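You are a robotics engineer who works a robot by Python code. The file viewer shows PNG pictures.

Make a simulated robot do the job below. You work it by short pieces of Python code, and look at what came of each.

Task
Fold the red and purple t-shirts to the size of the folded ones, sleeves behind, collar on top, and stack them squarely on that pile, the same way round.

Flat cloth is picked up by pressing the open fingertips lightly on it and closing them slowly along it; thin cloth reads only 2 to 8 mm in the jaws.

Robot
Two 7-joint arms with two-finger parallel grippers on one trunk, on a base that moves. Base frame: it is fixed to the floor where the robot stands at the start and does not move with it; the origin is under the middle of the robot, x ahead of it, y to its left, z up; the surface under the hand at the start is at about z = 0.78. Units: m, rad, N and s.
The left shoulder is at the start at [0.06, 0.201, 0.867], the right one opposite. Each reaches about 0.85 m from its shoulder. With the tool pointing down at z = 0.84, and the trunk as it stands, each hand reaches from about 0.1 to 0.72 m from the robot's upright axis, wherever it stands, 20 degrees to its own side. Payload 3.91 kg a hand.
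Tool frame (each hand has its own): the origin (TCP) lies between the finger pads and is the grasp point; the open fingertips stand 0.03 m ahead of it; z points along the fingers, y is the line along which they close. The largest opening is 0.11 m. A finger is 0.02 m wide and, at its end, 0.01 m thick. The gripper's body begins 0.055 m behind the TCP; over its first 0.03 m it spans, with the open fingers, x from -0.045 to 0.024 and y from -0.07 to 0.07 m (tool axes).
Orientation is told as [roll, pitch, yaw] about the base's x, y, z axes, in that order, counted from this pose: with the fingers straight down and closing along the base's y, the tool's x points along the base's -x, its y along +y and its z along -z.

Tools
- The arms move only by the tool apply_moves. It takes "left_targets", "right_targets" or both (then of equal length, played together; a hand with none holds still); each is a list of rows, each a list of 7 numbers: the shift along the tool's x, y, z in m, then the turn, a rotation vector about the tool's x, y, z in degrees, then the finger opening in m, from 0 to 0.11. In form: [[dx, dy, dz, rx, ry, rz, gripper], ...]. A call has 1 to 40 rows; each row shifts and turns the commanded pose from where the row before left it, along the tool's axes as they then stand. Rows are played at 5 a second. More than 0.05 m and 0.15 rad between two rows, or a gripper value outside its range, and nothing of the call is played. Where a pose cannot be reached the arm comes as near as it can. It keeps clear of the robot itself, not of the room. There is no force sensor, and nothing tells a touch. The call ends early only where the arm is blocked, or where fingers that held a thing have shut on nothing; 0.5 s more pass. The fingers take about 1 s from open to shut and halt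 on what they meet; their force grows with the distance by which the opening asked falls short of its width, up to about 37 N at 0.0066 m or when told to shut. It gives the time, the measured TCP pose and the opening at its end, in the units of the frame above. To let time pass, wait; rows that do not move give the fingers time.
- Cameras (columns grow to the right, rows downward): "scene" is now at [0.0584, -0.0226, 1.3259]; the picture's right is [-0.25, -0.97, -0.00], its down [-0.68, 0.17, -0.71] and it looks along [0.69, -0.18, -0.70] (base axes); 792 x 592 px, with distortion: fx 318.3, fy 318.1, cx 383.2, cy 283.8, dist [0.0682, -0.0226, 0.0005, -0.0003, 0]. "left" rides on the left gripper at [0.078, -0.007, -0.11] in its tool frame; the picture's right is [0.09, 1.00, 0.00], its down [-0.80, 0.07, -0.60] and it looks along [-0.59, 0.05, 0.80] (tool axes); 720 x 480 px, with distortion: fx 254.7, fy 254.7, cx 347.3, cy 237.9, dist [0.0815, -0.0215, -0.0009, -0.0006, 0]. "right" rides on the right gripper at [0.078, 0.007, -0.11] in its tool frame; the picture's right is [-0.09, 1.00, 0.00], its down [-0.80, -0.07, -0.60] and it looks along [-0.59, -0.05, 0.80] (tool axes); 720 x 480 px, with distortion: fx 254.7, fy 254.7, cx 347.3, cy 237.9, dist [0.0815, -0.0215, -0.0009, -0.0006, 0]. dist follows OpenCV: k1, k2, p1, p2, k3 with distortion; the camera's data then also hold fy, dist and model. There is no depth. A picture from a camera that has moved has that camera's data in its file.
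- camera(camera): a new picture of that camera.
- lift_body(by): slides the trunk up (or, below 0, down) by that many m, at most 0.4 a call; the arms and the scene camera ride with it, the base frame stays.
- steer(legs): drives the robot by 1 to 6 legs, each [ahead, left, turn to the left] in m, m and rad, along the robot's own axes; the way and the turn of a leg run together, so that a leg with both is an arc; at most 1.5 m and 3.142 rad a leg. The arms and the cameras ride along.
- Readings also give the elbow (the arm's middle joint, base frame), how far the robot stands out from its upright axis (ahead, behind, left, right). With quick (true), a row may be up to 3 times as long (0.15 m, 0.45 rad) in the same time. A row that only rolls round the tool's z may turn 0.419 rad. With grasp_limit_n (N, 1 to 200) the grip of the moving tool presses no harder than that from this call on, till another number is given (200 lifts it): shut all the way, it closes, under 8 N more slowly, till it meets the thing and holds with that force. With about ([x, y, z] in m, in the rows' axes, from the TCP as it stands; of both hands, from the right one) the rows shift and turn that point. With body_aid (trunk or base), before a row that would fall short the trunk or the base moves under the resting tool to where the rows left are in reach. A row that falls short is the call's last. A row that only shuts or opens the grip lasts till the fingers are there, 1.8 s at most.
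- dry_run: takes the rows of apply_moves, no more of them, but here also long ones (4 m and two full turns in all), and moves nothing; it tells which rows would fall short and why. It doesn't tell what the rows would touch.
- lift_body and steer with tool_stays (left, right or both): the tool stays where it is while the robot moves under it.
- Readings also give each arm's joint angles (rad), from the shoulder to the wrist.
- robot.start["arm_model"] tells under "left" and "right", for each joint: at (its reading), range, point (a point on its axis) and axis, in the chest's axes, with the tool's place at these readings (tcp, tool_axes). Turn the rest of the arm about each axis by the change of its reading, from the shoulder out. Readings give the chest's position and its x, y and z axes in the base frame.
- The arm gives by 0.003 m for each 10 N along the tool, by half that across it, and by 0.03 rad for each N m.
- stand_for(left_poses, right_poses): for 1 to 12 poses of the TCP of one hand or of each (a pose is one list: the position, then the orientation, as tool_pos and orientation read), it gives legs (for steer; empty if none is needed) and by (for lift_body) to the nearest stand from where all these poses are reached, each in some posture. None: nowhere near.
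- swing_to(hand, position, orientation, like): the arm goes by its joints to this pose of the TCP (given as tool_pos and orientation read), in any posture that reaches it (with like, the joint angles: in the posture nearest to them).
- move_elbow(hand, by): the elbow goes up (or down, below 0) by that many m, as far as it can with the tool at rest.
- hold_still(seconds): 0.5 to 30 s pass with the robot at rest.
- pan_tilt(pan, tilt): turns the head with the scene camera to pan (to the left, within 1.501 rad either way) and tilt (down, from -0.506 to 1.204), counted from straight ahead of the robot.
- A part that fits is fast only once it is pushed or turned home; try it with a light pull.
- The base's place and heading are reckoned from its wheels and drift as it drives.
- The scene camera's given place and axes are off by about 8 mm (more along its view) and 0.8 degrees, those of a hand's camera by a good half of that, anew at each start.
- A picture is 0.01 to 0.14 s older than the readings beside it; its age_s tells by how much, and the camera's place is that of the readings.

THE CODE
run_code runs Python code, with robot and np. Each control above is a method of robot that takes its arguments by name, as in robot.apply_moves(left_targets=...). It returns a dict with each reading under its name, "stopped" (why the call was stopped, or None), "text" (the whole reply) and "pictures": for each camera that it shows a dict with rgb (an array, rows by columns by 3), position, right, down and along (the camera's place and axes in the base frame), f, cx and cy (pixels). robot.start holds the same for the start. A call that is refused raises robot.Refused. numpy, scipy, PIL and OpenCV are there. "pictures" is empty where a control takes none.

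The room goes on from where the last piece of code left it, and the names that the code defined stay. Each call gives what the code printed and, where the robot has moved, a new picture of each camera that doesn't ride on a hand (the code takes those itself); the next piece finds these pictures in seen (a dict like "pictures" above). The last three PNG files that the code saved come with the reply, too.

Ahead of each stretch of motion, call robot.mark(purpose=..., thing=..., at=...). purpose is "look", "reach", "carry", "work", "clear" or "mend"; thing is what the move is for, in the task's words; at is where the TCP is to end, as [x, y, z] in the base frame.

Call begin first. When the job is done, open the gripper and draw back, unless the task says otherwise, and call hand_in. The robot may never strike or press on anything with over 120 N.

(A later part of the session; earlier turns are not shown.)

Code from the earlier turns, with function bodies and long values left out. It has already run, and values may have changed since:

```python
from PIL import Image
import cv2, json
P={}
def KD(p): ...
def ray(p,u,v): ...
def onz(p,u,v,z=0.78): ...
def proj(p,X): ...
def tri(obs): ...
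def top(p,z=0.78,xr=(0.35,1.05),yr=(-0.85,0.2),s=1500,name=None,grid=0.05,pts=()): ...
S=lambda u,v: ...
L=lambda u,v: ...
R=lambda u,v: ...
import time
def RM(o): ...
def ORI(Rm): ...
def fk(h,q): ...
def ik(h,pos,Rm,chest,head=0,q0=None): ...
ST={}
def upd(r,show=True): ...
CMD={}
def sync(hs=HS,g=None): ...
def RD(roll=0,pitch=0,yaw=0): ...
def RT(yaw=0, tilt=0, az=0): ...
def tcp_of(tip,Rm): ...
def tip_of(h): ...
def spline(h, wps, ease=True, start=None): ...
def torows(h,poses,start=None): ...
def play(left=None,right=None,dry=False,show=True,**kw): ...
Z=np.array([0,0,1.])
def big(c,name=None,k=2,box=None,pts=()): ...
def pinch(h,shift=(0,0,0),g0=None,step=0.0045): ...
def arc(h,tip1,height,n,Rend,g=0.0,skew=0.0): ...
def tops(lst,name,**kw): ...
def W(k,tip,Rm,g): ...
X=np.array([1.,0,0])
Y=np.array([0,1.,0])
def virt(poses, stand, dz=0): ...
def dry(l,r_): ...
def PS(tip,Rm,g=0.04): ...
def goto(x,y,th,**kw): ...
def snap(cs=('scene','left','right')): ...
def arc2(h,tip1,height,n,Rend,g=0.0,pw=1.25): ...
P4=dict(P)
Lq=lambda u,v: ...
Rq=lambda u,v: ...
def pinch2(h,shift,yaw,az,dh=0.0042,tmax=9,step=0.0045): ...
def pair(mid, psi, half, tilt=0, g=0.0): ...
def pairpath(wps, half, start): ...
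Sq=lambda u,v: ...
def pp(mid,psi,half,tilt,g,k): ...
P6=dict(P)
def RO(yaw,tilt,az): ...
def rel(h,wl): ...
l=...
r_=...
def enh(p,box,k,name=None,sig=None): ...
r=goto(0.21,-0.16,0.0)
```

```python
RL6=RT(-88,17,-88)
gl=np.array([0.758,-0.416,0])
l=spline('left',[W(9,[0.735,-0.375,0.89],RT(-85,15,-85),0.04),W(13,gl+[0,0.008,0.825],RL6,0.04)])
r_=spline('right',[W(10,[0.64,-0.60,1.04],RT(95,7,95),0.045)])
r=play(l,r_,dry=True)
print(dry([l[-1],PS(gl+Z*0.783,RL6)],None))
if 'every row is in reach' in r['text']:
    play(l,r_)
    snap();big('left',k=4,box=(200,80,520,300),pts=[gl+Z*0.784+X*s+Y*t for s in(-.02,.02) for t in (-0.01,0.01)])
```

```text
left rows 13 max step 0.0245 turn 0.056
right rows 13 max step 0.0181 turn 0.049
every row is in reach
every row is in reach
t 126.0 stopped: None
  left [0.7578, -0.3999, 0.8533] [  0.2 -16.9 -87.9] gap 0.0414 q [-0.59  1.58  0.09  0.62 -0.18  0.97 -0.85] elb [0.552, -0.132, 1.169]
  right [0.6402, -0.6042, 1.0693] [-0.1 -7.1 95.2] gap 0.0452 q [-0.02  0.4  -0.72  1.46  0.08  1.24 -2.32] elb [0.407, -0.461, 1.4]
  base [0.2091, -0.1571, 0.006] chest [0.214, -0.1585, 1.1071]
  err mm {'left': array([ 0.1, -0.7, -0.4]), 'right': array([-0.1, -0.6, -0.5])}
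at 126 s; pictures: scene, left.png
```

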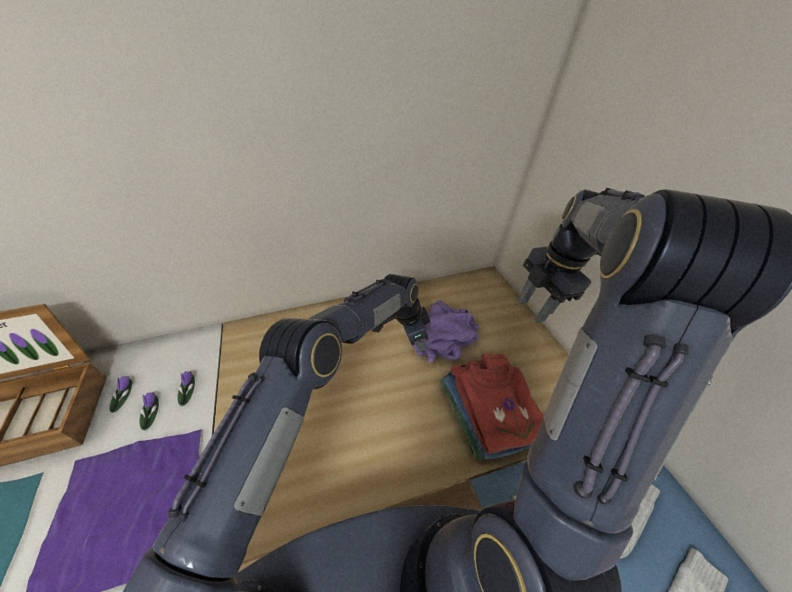

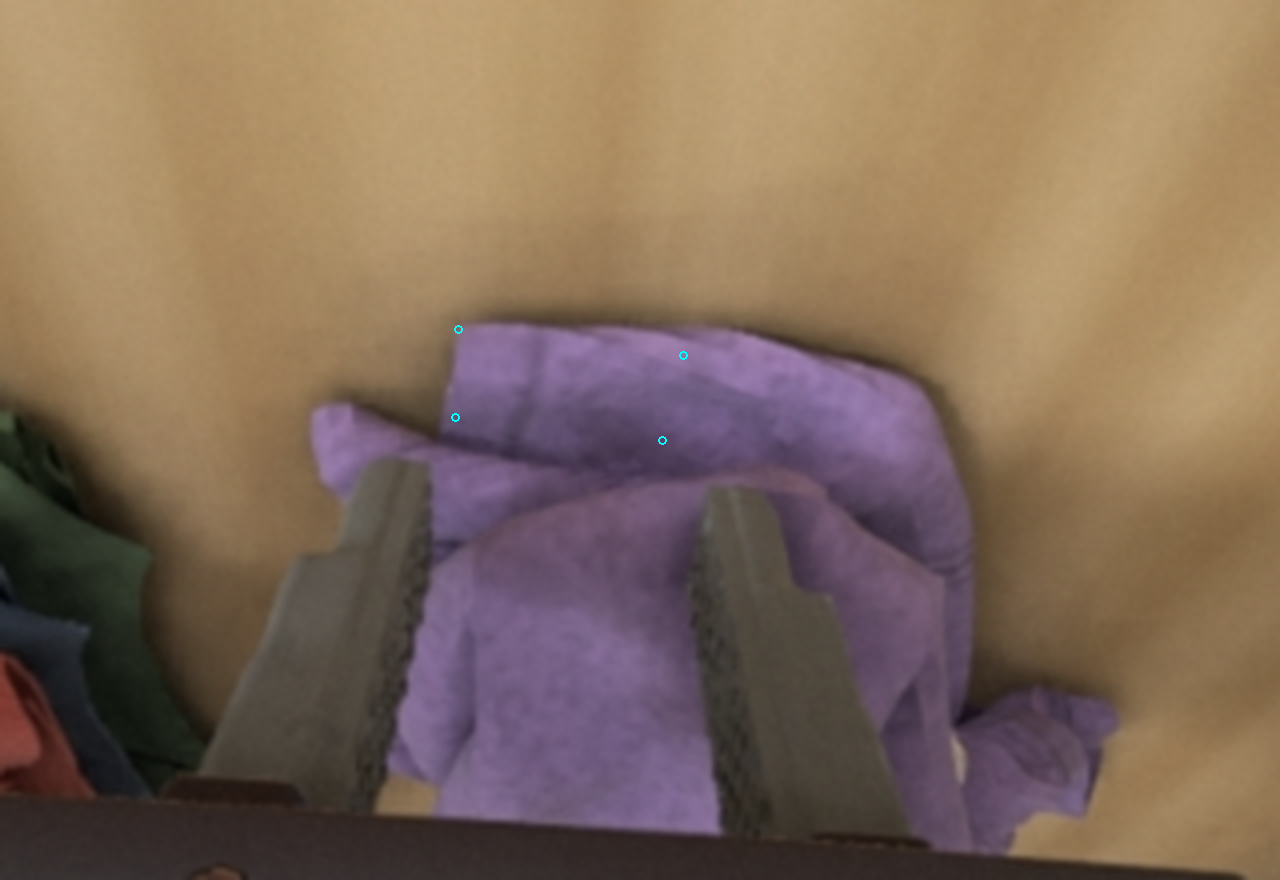

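```python
gl=np.array([0.762,-0.418,0])
l=spline('left',[W(3,gl+[0,0.002,0.795],RL6,0.04),W(5,gl+Z*0.782,RL6,0.04)])
play(l,None)
if ST['left_tool_pos'][2]-CMD['left'][0][2]>0.0015:
    robot.mark(purpose='work',thing='pinch the purple t-shirt cuff',at=list(CMD['left'][0]))
    play(pinch('left',X*0.008),None)
snap(['left']);big('left',k=4,box=(200,80,520,300))
```

```text
t 127.9 stopped: None
  left [0.7641, -0.4098, 0.8139] [  0.3 -17.  -88.2] gap 0.0372 q [-0.59  1.73  0.1   0.43 -0.18  1.   -0.88] elb [0.549, -0.145, 1.121]
  right [0.6402, -0.6042, 1.069] [-0.1 -7.1 95.2] gap 0.0452 q [-0.02  0.41 -0.72  1.46  0.09  1.24 -2.32] elb [0.408, -0.461, 1.4]
  base [0.2091, -0.1571, 0.006] chest [0.2137, -0.1584, 1.1071]
  err mm {'left': array([ 2.4, -0.6,  3.2])}
t 130.0 stopped: None
  left [0.7704, -0.4101, 0.8138] [  0.1 -17.2 -88. ] gap 0.0046 q [-0.58  1.76  0.1   0.35 -0.17  1.04 -0.89] elb [0.548, -0.147, 1.109]
  right [0.6401, -0.6043, 1.0692] [-0.1 -7.1 95.2] gap 0.0452 q [-0.02  0.41 -0.72  1.46  0.08  1.24 -2.32] elb [0.408, -0.461, 1.4]
  base [0.2091, -0.1571, 0.006] chest [0.2135, -0.1585, 1.1071]
  err mm {'left': array([ 0.7, -0.9,  3.1])}
at 130 s; pictures: scene, left.png
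```

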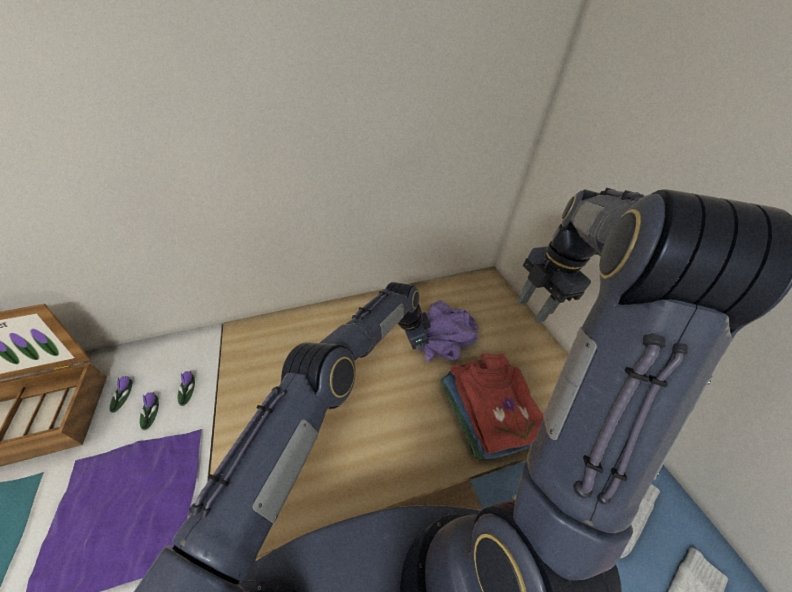

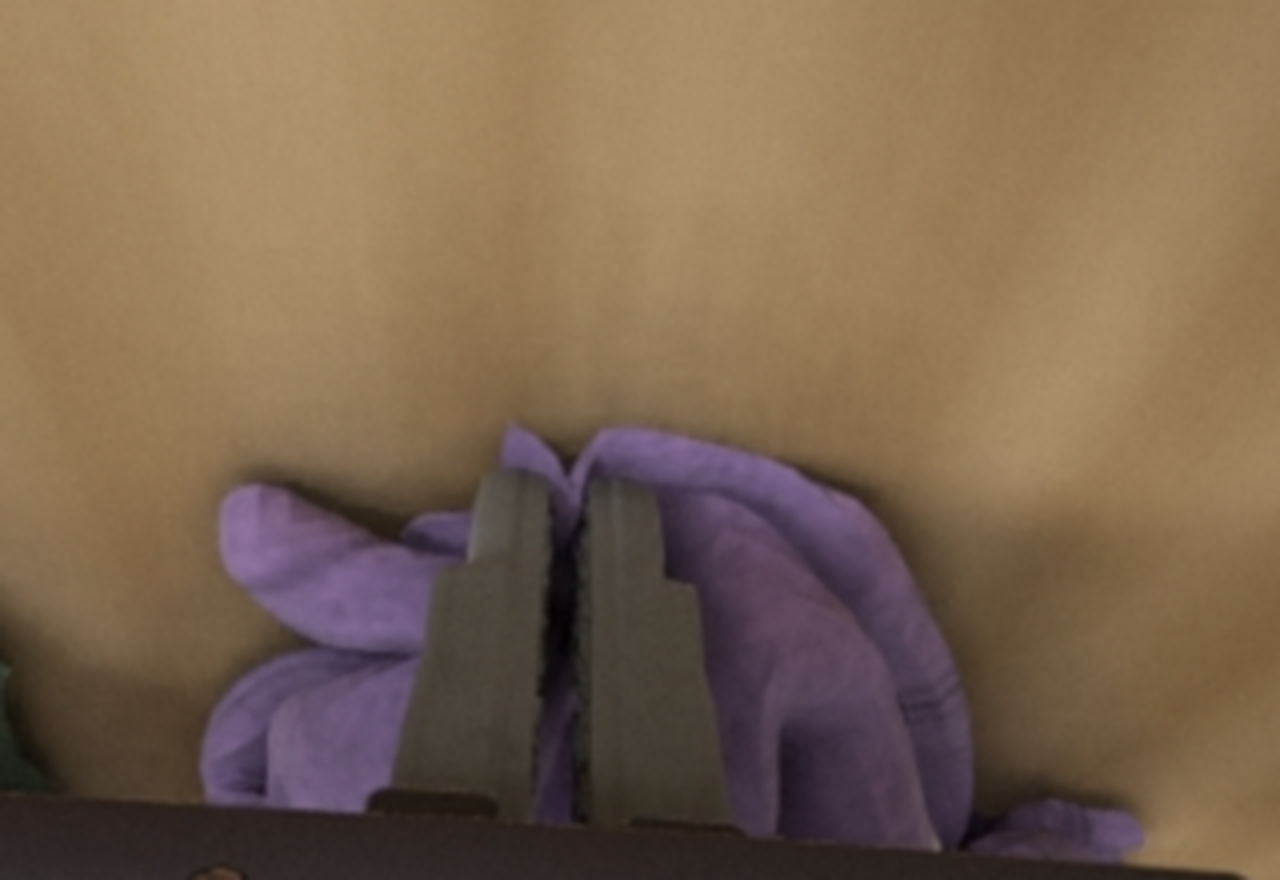

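```python
l=spline('left',[W(3,[0.775,-0.395,0.81],RL6,0.0),W(11,[0.80,-0.20,0.90],RT(-88,22,-88),0.0),W(20,[0.77,-0.11,1.12],RT(-88,42,-88),0.0),W(30,[0.70,-0.10,1.39],RT(-88,65,-88),0.0)])
r=play(l,None,dry=True)
if 'every row is in reach' in r['text']:
    robot.mark(purpose='work',thing='lift the purple t-shirt to open it out',at=list(l[-1][0]))
    play(l,None)
    time.sleep(1.5)
    snap();big('right');big('scene',k=3,box=(170,130,480,500));big('left')
```

```text
left rows 30 max step 0.0325 turn 0.04
every row is in reach
t 136.6 stopped: None
  left [0.6989, -0.0724, 1.4022] [ -0.5 -64.8 -87.3] gap 0.0046 q [ 0.21  0.41  0.63  0.99  0.48  1.49 -1.16] elb [0.401, 0.178, 1.389]
  right [0.6404, -0.6035, 1.0694] [-0.1 -7.1 95.2] gap 0.0452 q [-0.02  0.41 -0.72  1.46  0.09  1.24 -2.32] elb [0.408, -0.461, 1.399]
  base [0.2091, -0.1571, 0.006] chest [0.2138, -0.1572, 1.107]
  err mm {'left': array([-0.2,  0.4, -0.5])}
at 139 s; pictures: scene, right.png, scene.png, left.png
```

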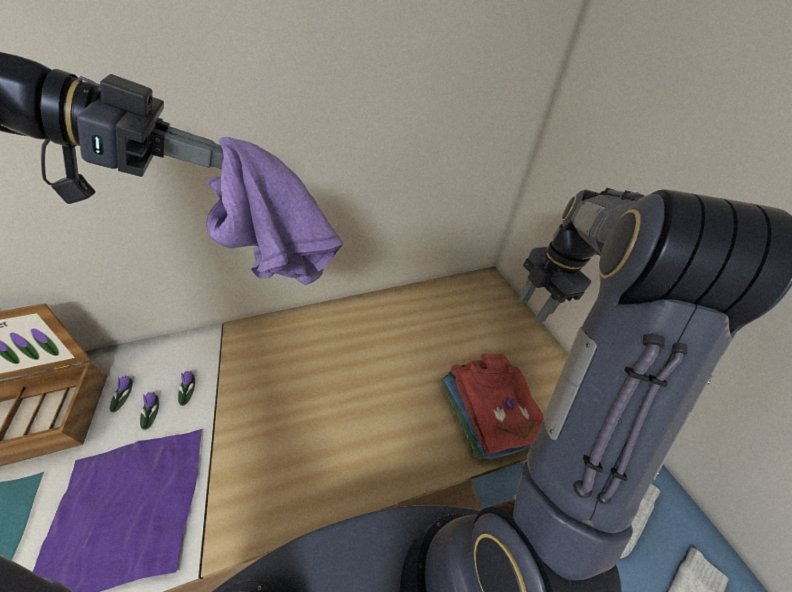

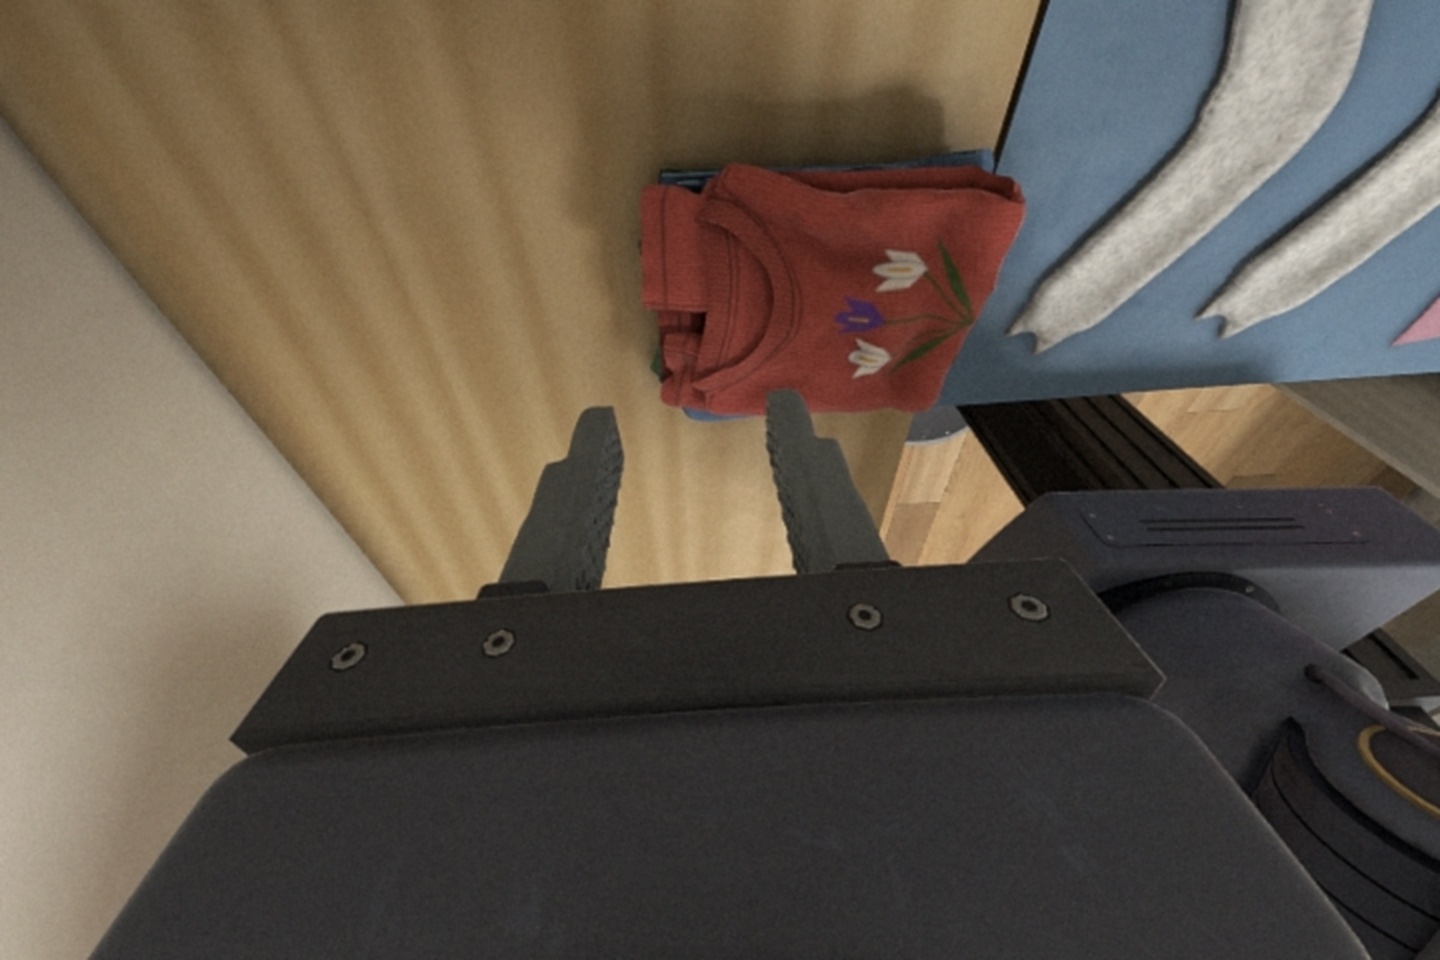

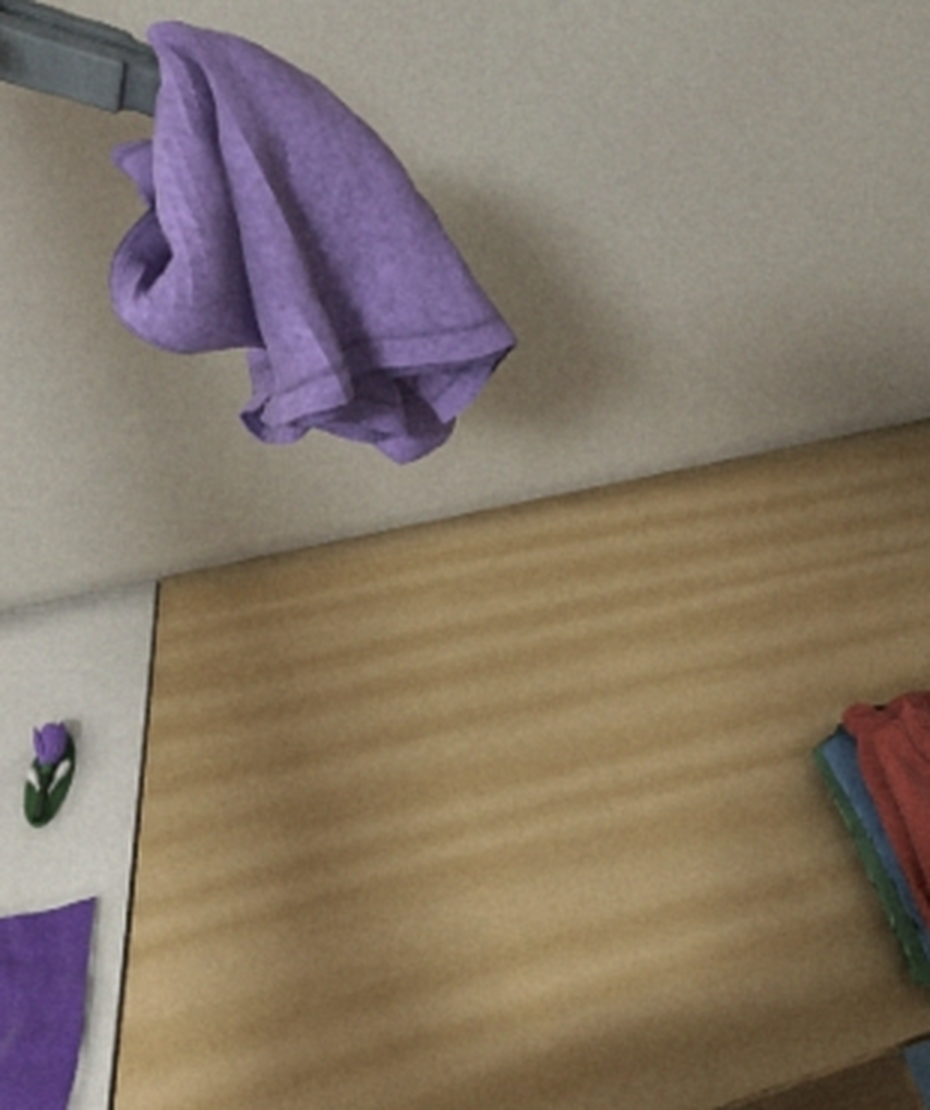

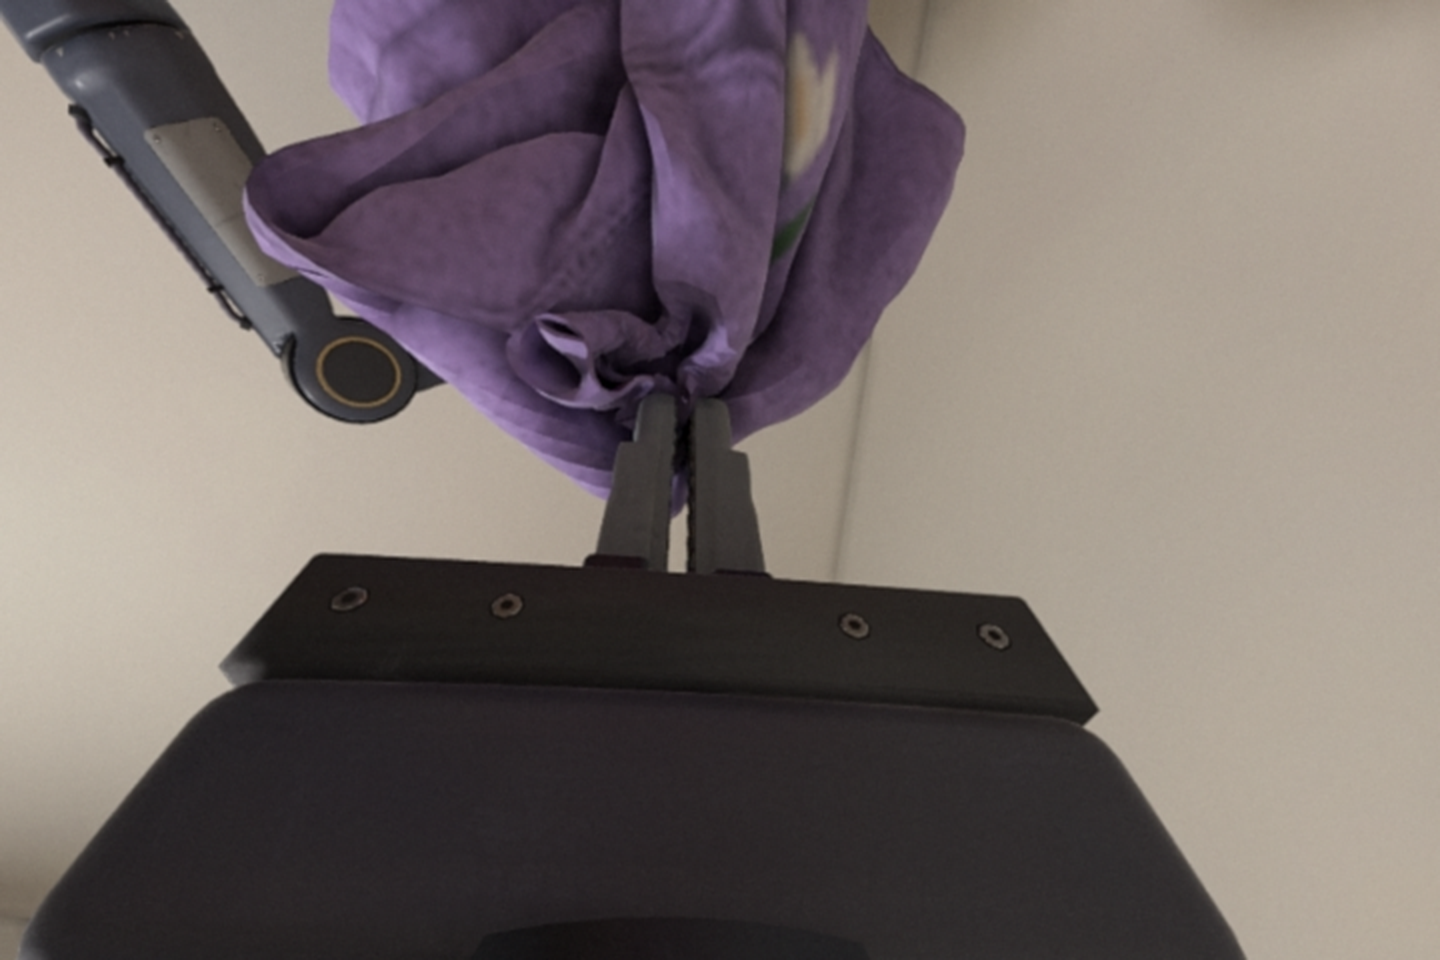

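```python
RL7=RT(-88,3,-88)
l=spline('left',[W(9,[0.64,-0.10,1.33],RL7,0.0)])
p=l[-1][0]
sh=[(p+Z*dz,RL7,0.0) for dz in (-0.07,-0.07,0.0,0.0,-0.07,-0.07,0.0,0.0)]
r=play(l+sh,None,dry=True)
if 'every row is in reach' in r['text']:
    robot.mark(purpose='work',thing='shake out the purple t-shirt',at=list(p))
    play(l,None,show=False)
    snap(['scene']);a=big('scene',name='a.png',k=3,box=(130,130,440,500))
    m=P['scene']['rgb'].astype(int);mask=(m[...,2]-m[...,1]>25)&(m[...,0]-m[...,1]>8);mask[:,:215]=False;mask[:,440:]=False
    low=np.where(mask.sum(1)>3)[0].max();print('lowest purple row',low)
    if low<370:
        play(sh,None,quick=True)
    time.sleep(1.5)
    snap();big('scene',k=3,box=(130,130,440,500));big('left')
```

```text
left rows 17 max step 0.07 turn 0.12
every row is in reach
lowest purple row 341
t 144.7 stopped: None
  left [0.6394, -0.0986, 1.3602] [  0.   -3.2 -87.9] gap 0.0046 q [-0.84  0.52 -0.39  0.78 -0.08  2.01 -1.09] elb [0.382, 0.029, 1.425]
  right [0.6404, -0.6041, 1.0691] [-0.1 -7.1 95.2] gap 0.0452 q [-0.02  0.41 -0.72  1.46  0.09  1.24 -2.32] elb [0.408, -0.461, 1.399]
  base [0.2091, -0.1571, 0.006] chest [0.2136, -0.1578, 1.1062]
  err mm {'left': array([-0.5, -0.2,  0.2])}
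at 146 s; pictures: scene, a.png, scene.png, left.png
```

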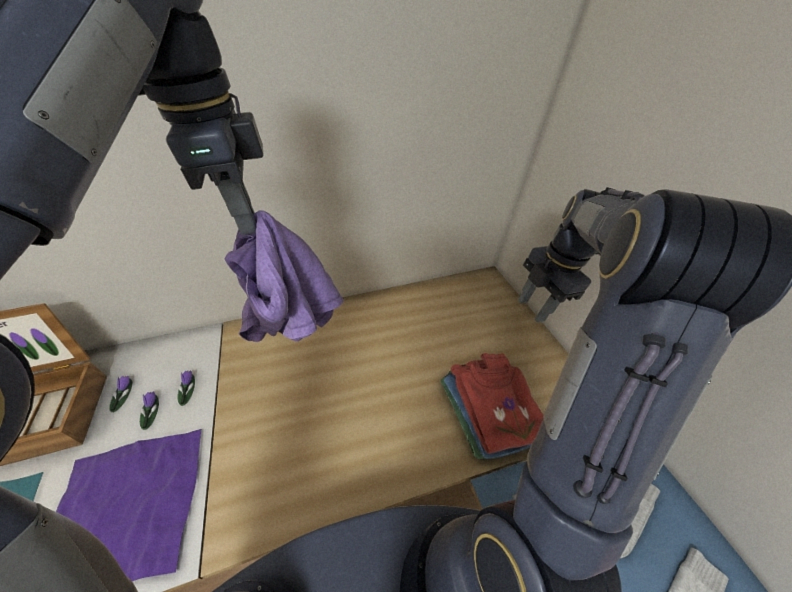

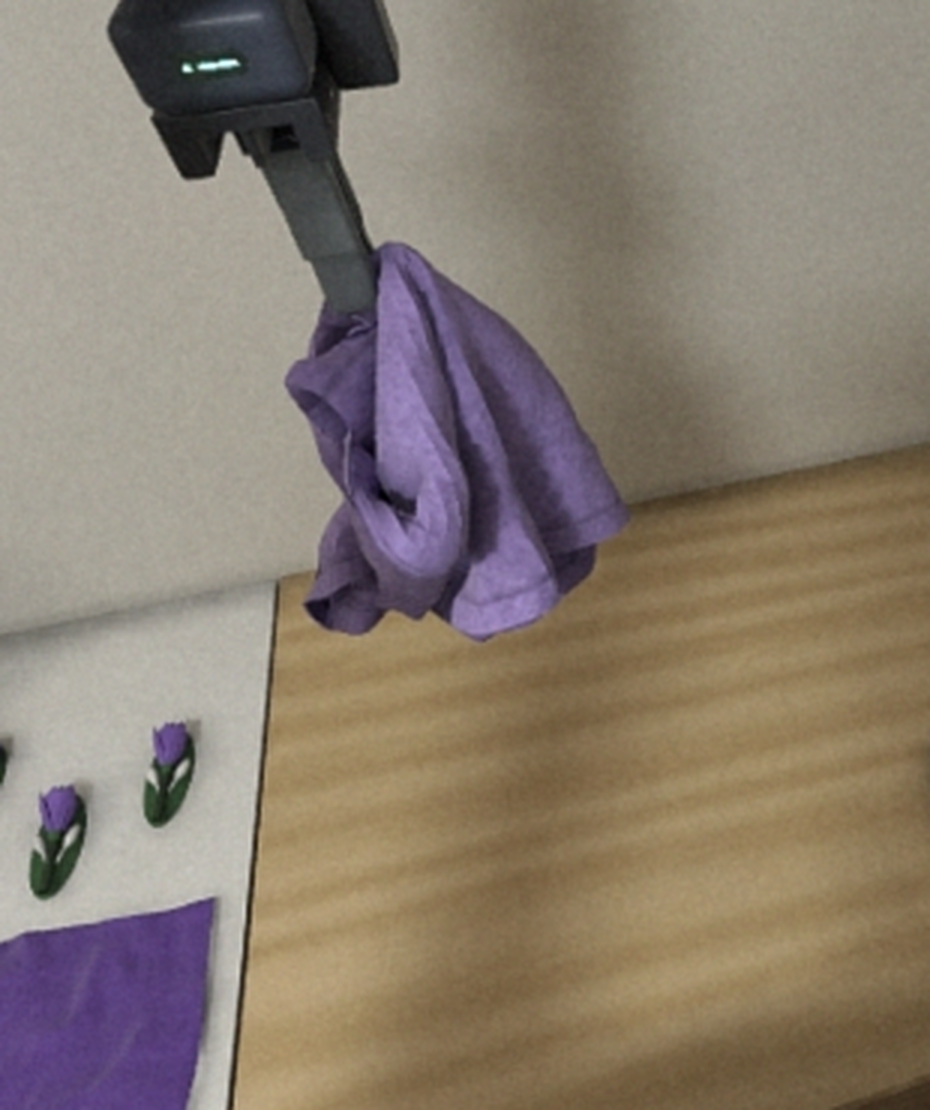

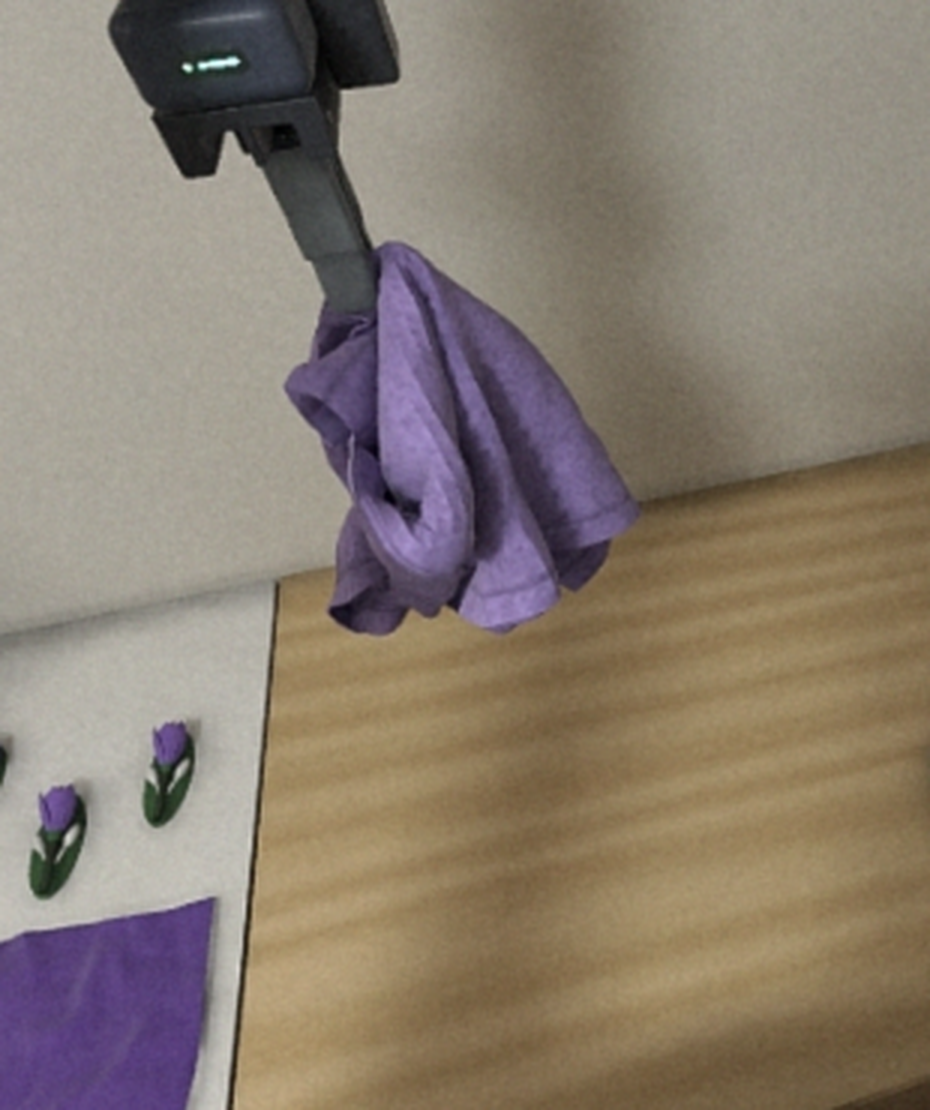

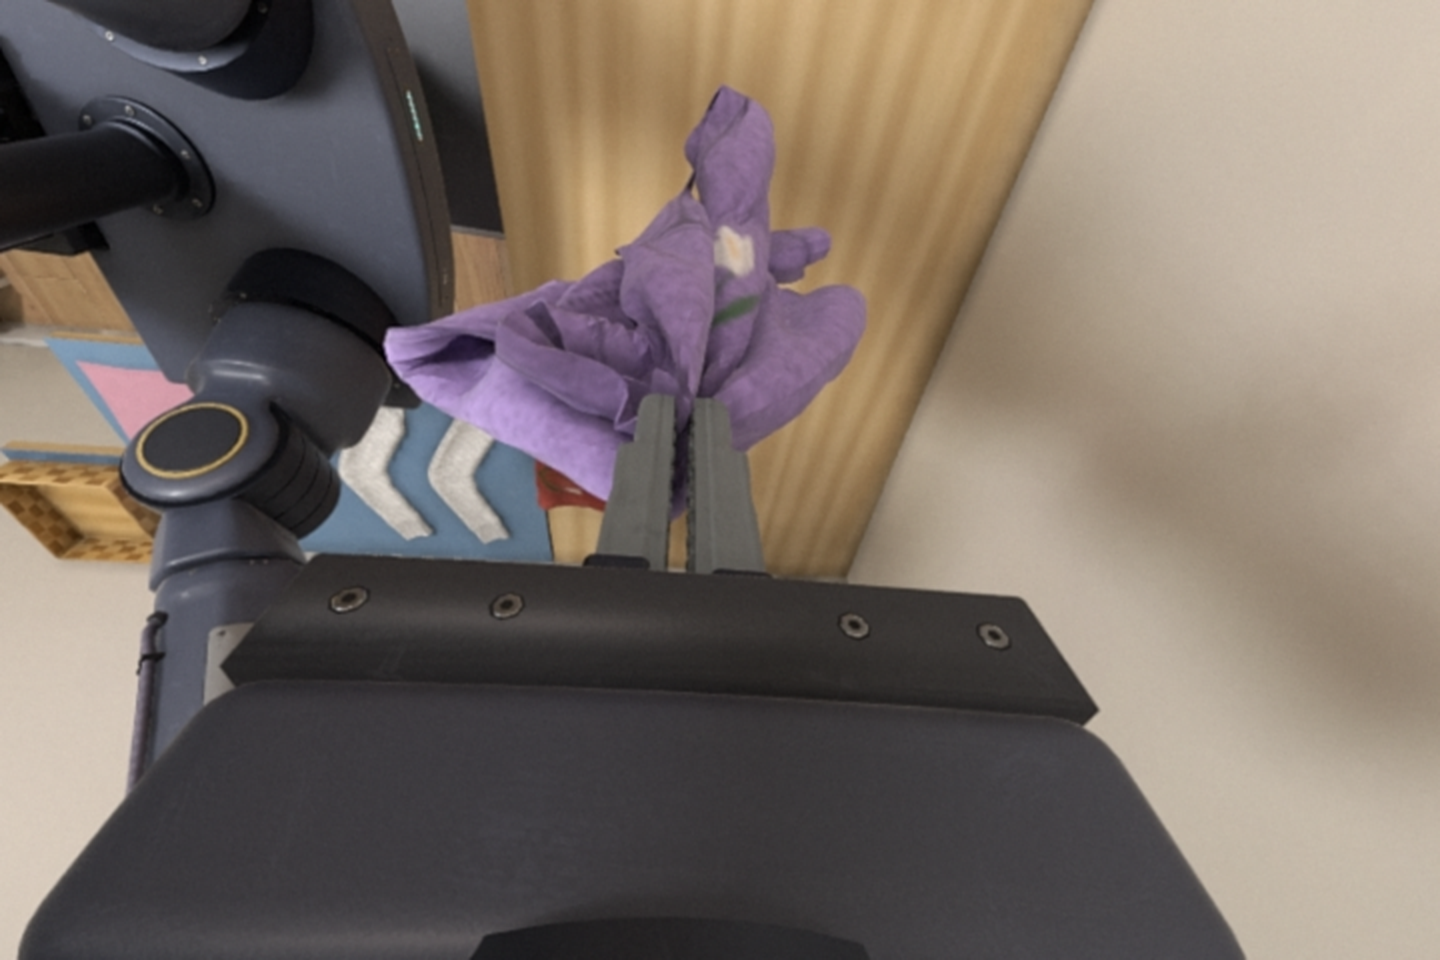

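```python
P9=dict(P)
Sq=lambda u,v:(P['scene'],130+(u+.5)/3-.5,130+(v+.5)/3-.5)
print('cuff C',tri([Lq(724,87),Sq(330,611)]),tri([Lq(688,155),Sq(385,600)]))
print('loop',tri([Lq(386,335),Sq(420,560)]),'cuff A2',tri([Lq(500,325),Sq(288,385)]))
enh(P['left'],(290,30,450,190),7,'a.png');enh(P['scene'],(215,200,355,350),7,'b.png')
```

```text
cuff C (array([ 0.6484, -0.0274,  1.1271]), [0.0028, 0.0028]) (array([ 0.6346, -0.0583,  1.142 ]), [0.0001, 0.0001])
loop (array([ 0.5304, -0.1101,  1.282 ]), [0.0005, 0.0005]) cuff A2 (array([ 0.5874, -0.0755,  1.3304]), [0.0013, 0.0013])
at 146 s; pictures: a.png, b.png
```

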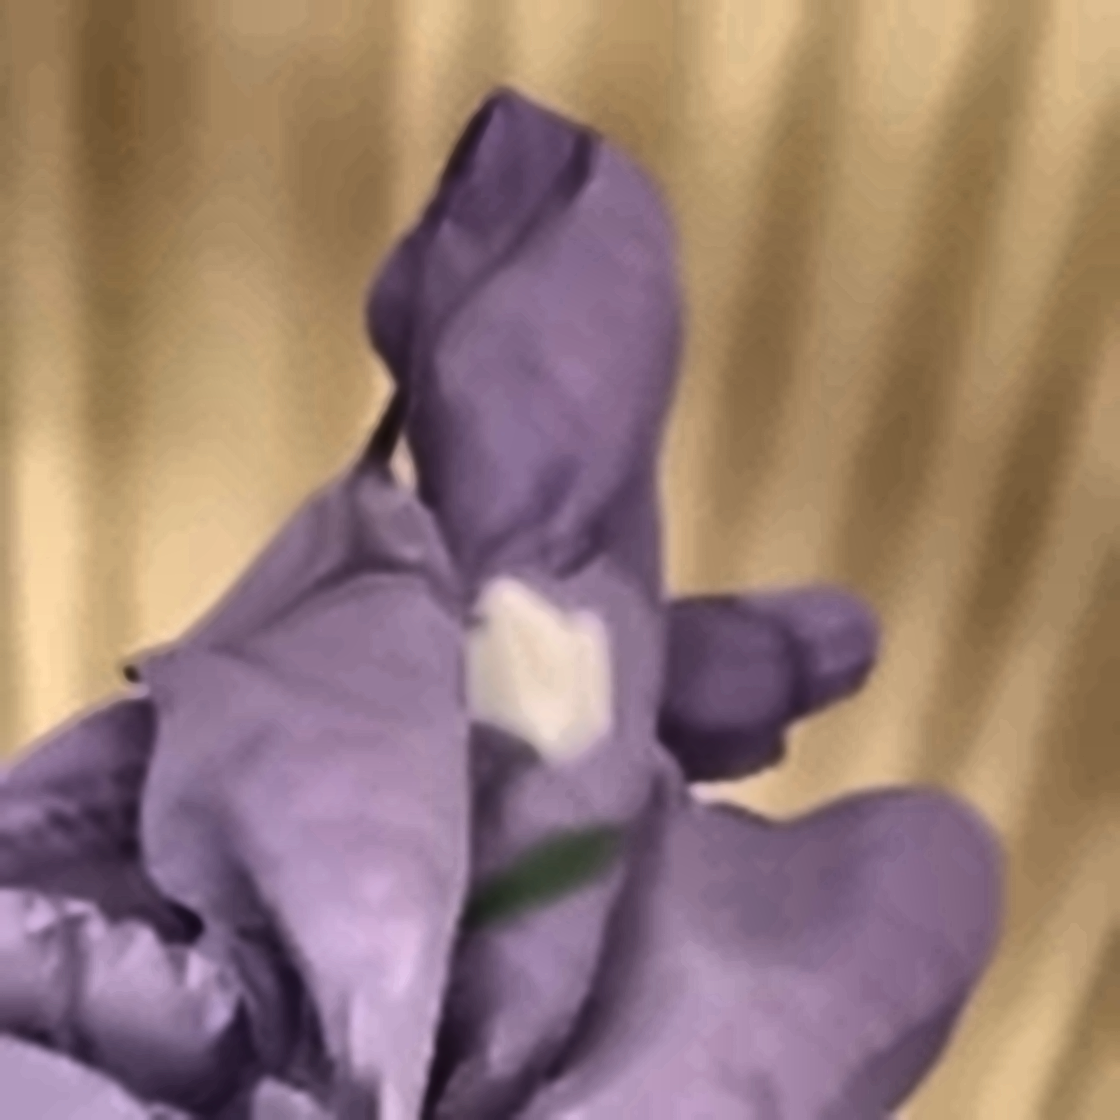

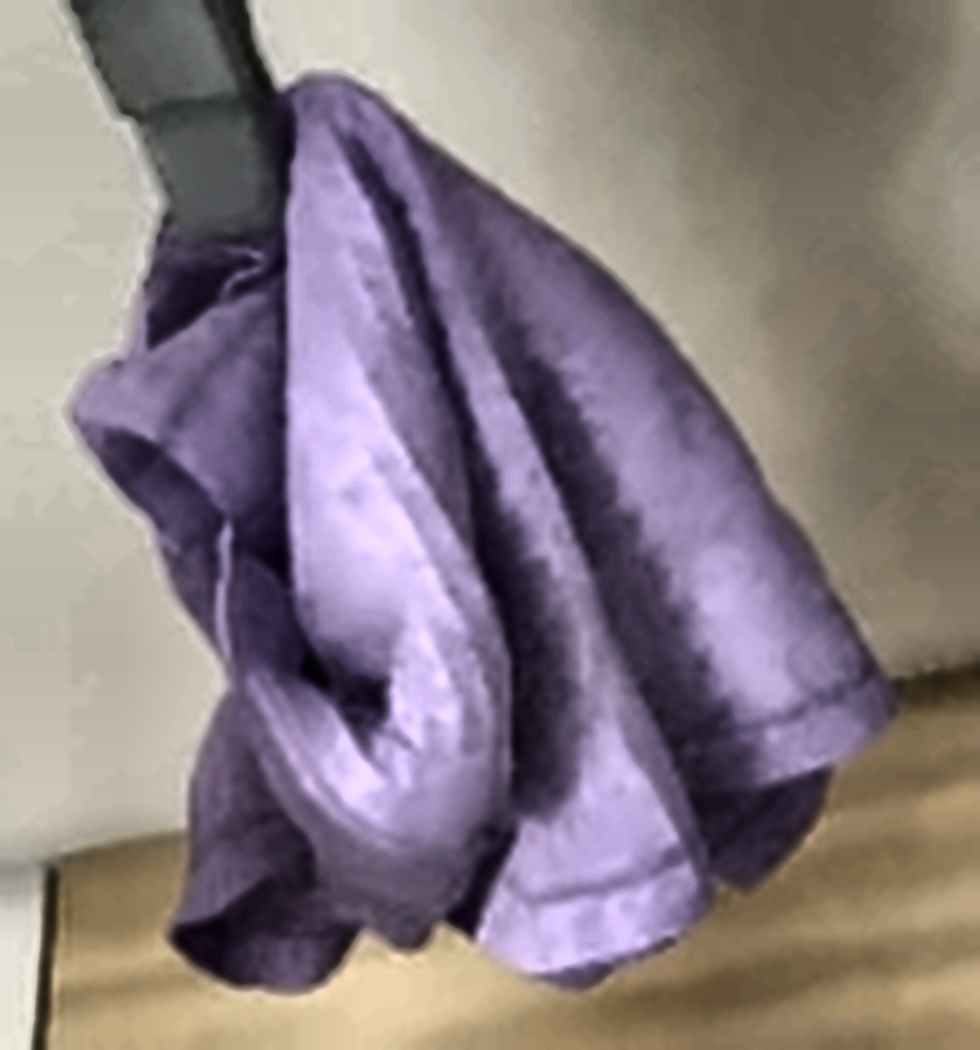

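```python
l=spline('left',[W(11,[0.64,-0.17,1.06],RT(-10,3,0),0.0),W(16,[0.69,-0.18,0.96],RT(0,8,0),0.0),W(24,[0.83,-0.19,0.865],RT(0,15,0),0.0)])
r=play(l,None,dry=True)
if 'every row is in reach' in r['text']:
    robot.mark(purpose='mend',thing='purple t-shirt, to free its body from the jaws',at=list(l[-1][0]))
    play(l,None)
    snap();big('left');top(P['scene'],name='top_scene.png',xr=(0.45,1.0),yr=(-0.45,0.1),s=2200)
```

```text
left rows 24 max step 0.0289 turn 0.124
every row is in reach
t 151.4 stopped: None
  left [0.8214, -0.1892, 0.8933] [ -0.1 -15.   -0.1] gap 0.0042 q [-0.7   1.28 -0.56  1.14  0.17  0.72  0.35] elb [0.519, -0.116, 1.27]
  right [0.6403, -0.6042, 1.0692] [-0.1 -7.1 95.2] gap 0.0452 q [-0.02  0.4  -0.72  1.46  0.08  1.24 -2.32] elb [0.407, -0.461, 1.399]
  base [0.2091, -0.1571, 0.006] chest [0.2141, -0.1582, 1.1066]
  err mm {'left': array([-0.8,  0.8, -0.7])}
at 152 s; pictures: scene, left.png, top_scene.png
```

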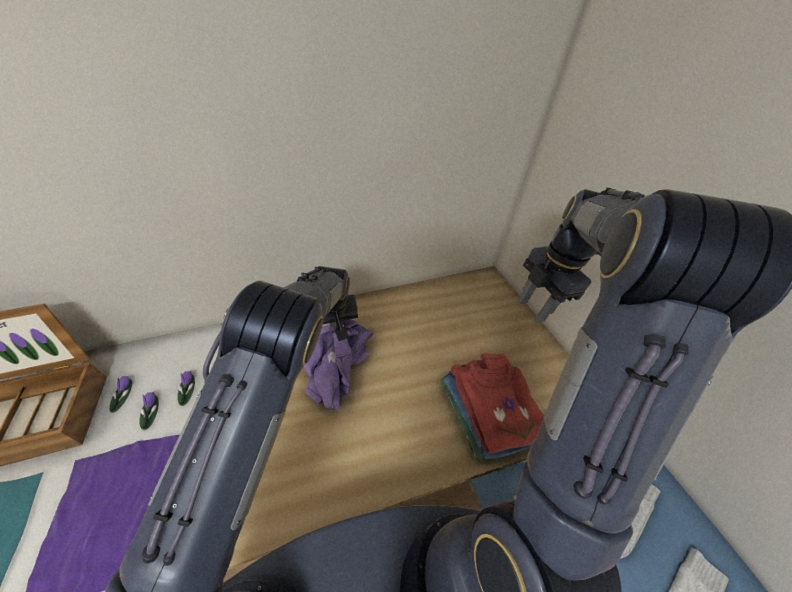

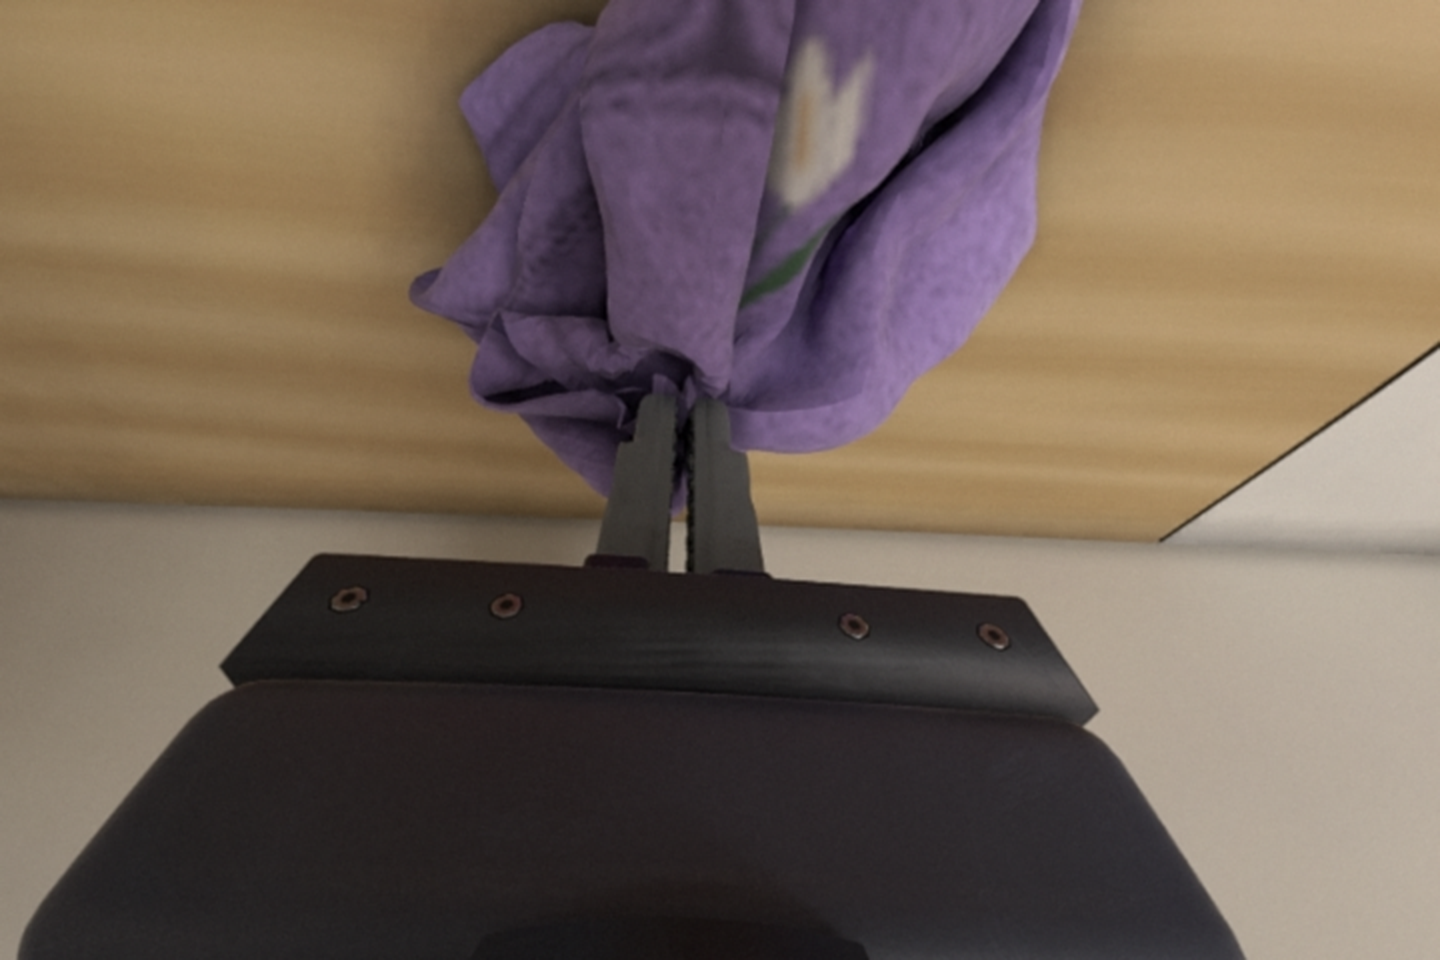

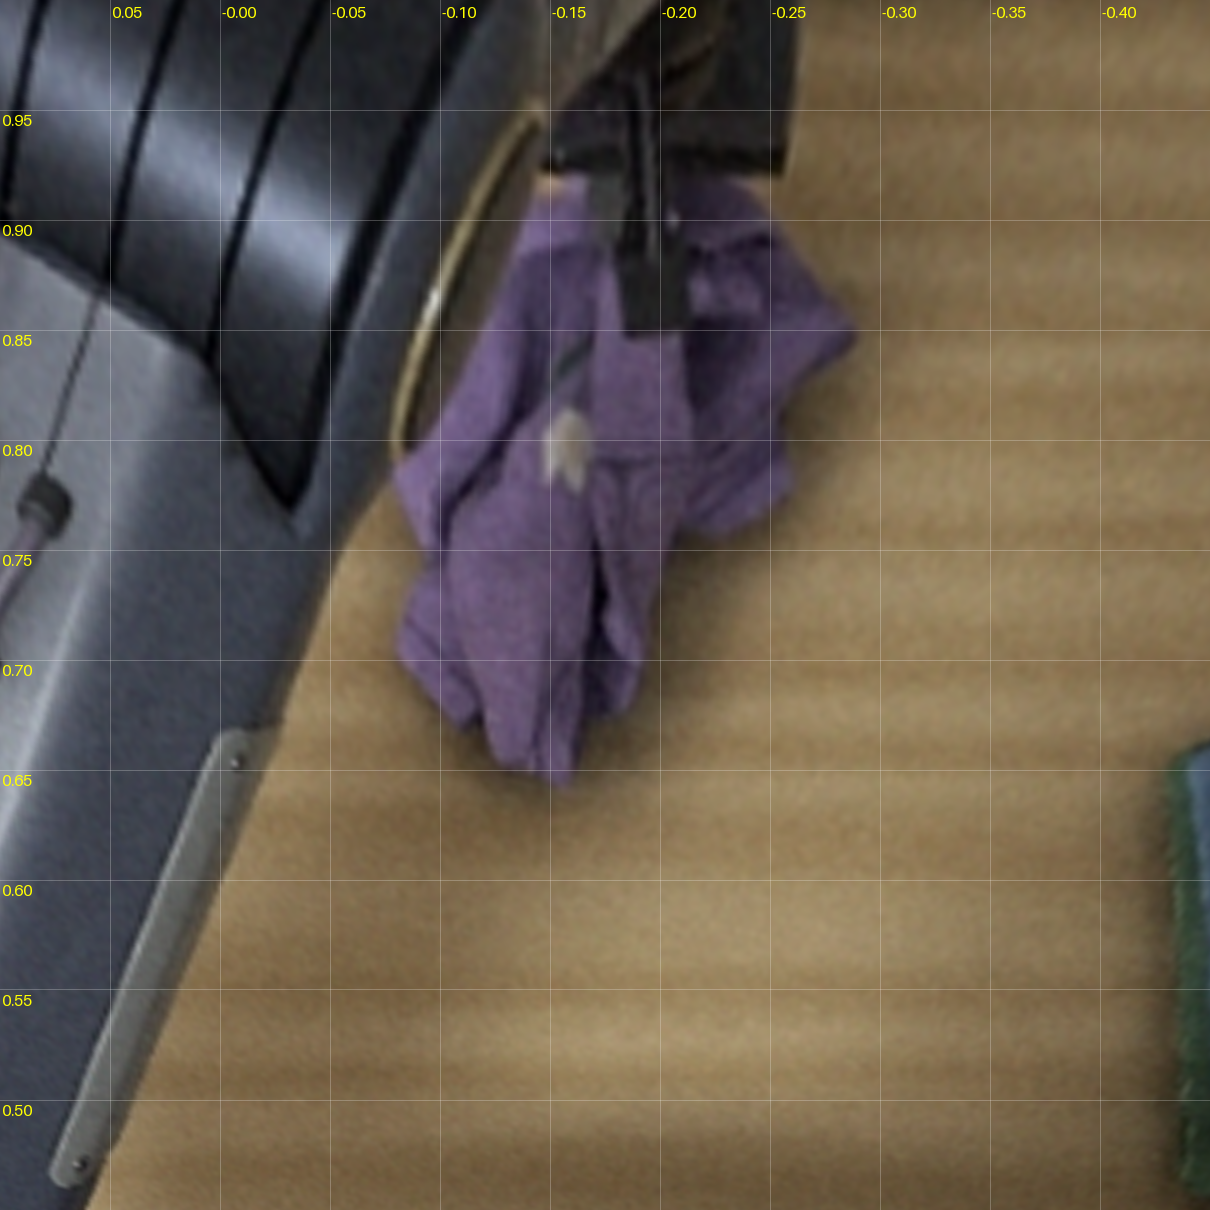

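```python
l=spline('left',[W(3,[0.83,-0.19,0.868],RT(0,15,0),0.035),W(7,[0.825,-0.17,0.94],RT(-5,14,0),0.04),W(16,[0.72,0.10,1.0],RT(-70,5,-70),0.04)])
r_=spline('right',[W(7,[0.63,-0.52,1.03],RT(85,5,85),0.045),W(20,[0.645,-0.165,0.875],RT(20,0),0.045)])
r=play(l,r_,dry=True)
if 'every row is in reach' in r['text']:
    robot.mark(purpose='reach',thing='other sleeve of the purple t-shirt',at=list(r_[-1][0]))
    play(l,r_)
    snap();enh(P['right'],(220,60,520,290),4.5,'a.png');big('left');top(P['scene'],name='top_scene.png',xr=(0.45,1.0),yr=(-0.45,0.1),s=2200)
```

```text
left rows 20 max step 0.0494 turn 0.127
right rows 20 max step 0.0416 turn 0.087
every row is in reach
t 161.0 stopped: None
  left [0.7191, 0.1033, 1.03] [ -0.1  -4.9 -70.1] gap 0.0403 q [-0.19  0.54 -0.34  1.55 -0.11  1.03 -1.28] elb [0.44, 0.115, 1.39]
  right [0.6456, -0.1649, 0.9062] [ 0.1 -0.1 19.9] gap 0.0452 q [-0.95  1.04 -0.7   1.75  0.45  0.71 -0.22] elb [0.441, -0.192, 1.349]
  base [0.2091, -0.1571, 0.006] chest [0.2138, -0.1559, 1.1065]
  err mm {'left': array([-0. ,  0.8,  0.1]), 'right': array([0.6, 0.1, 1.2])}
at 161 s; pictures: scene, a.png, left.png, top_scene.png
```

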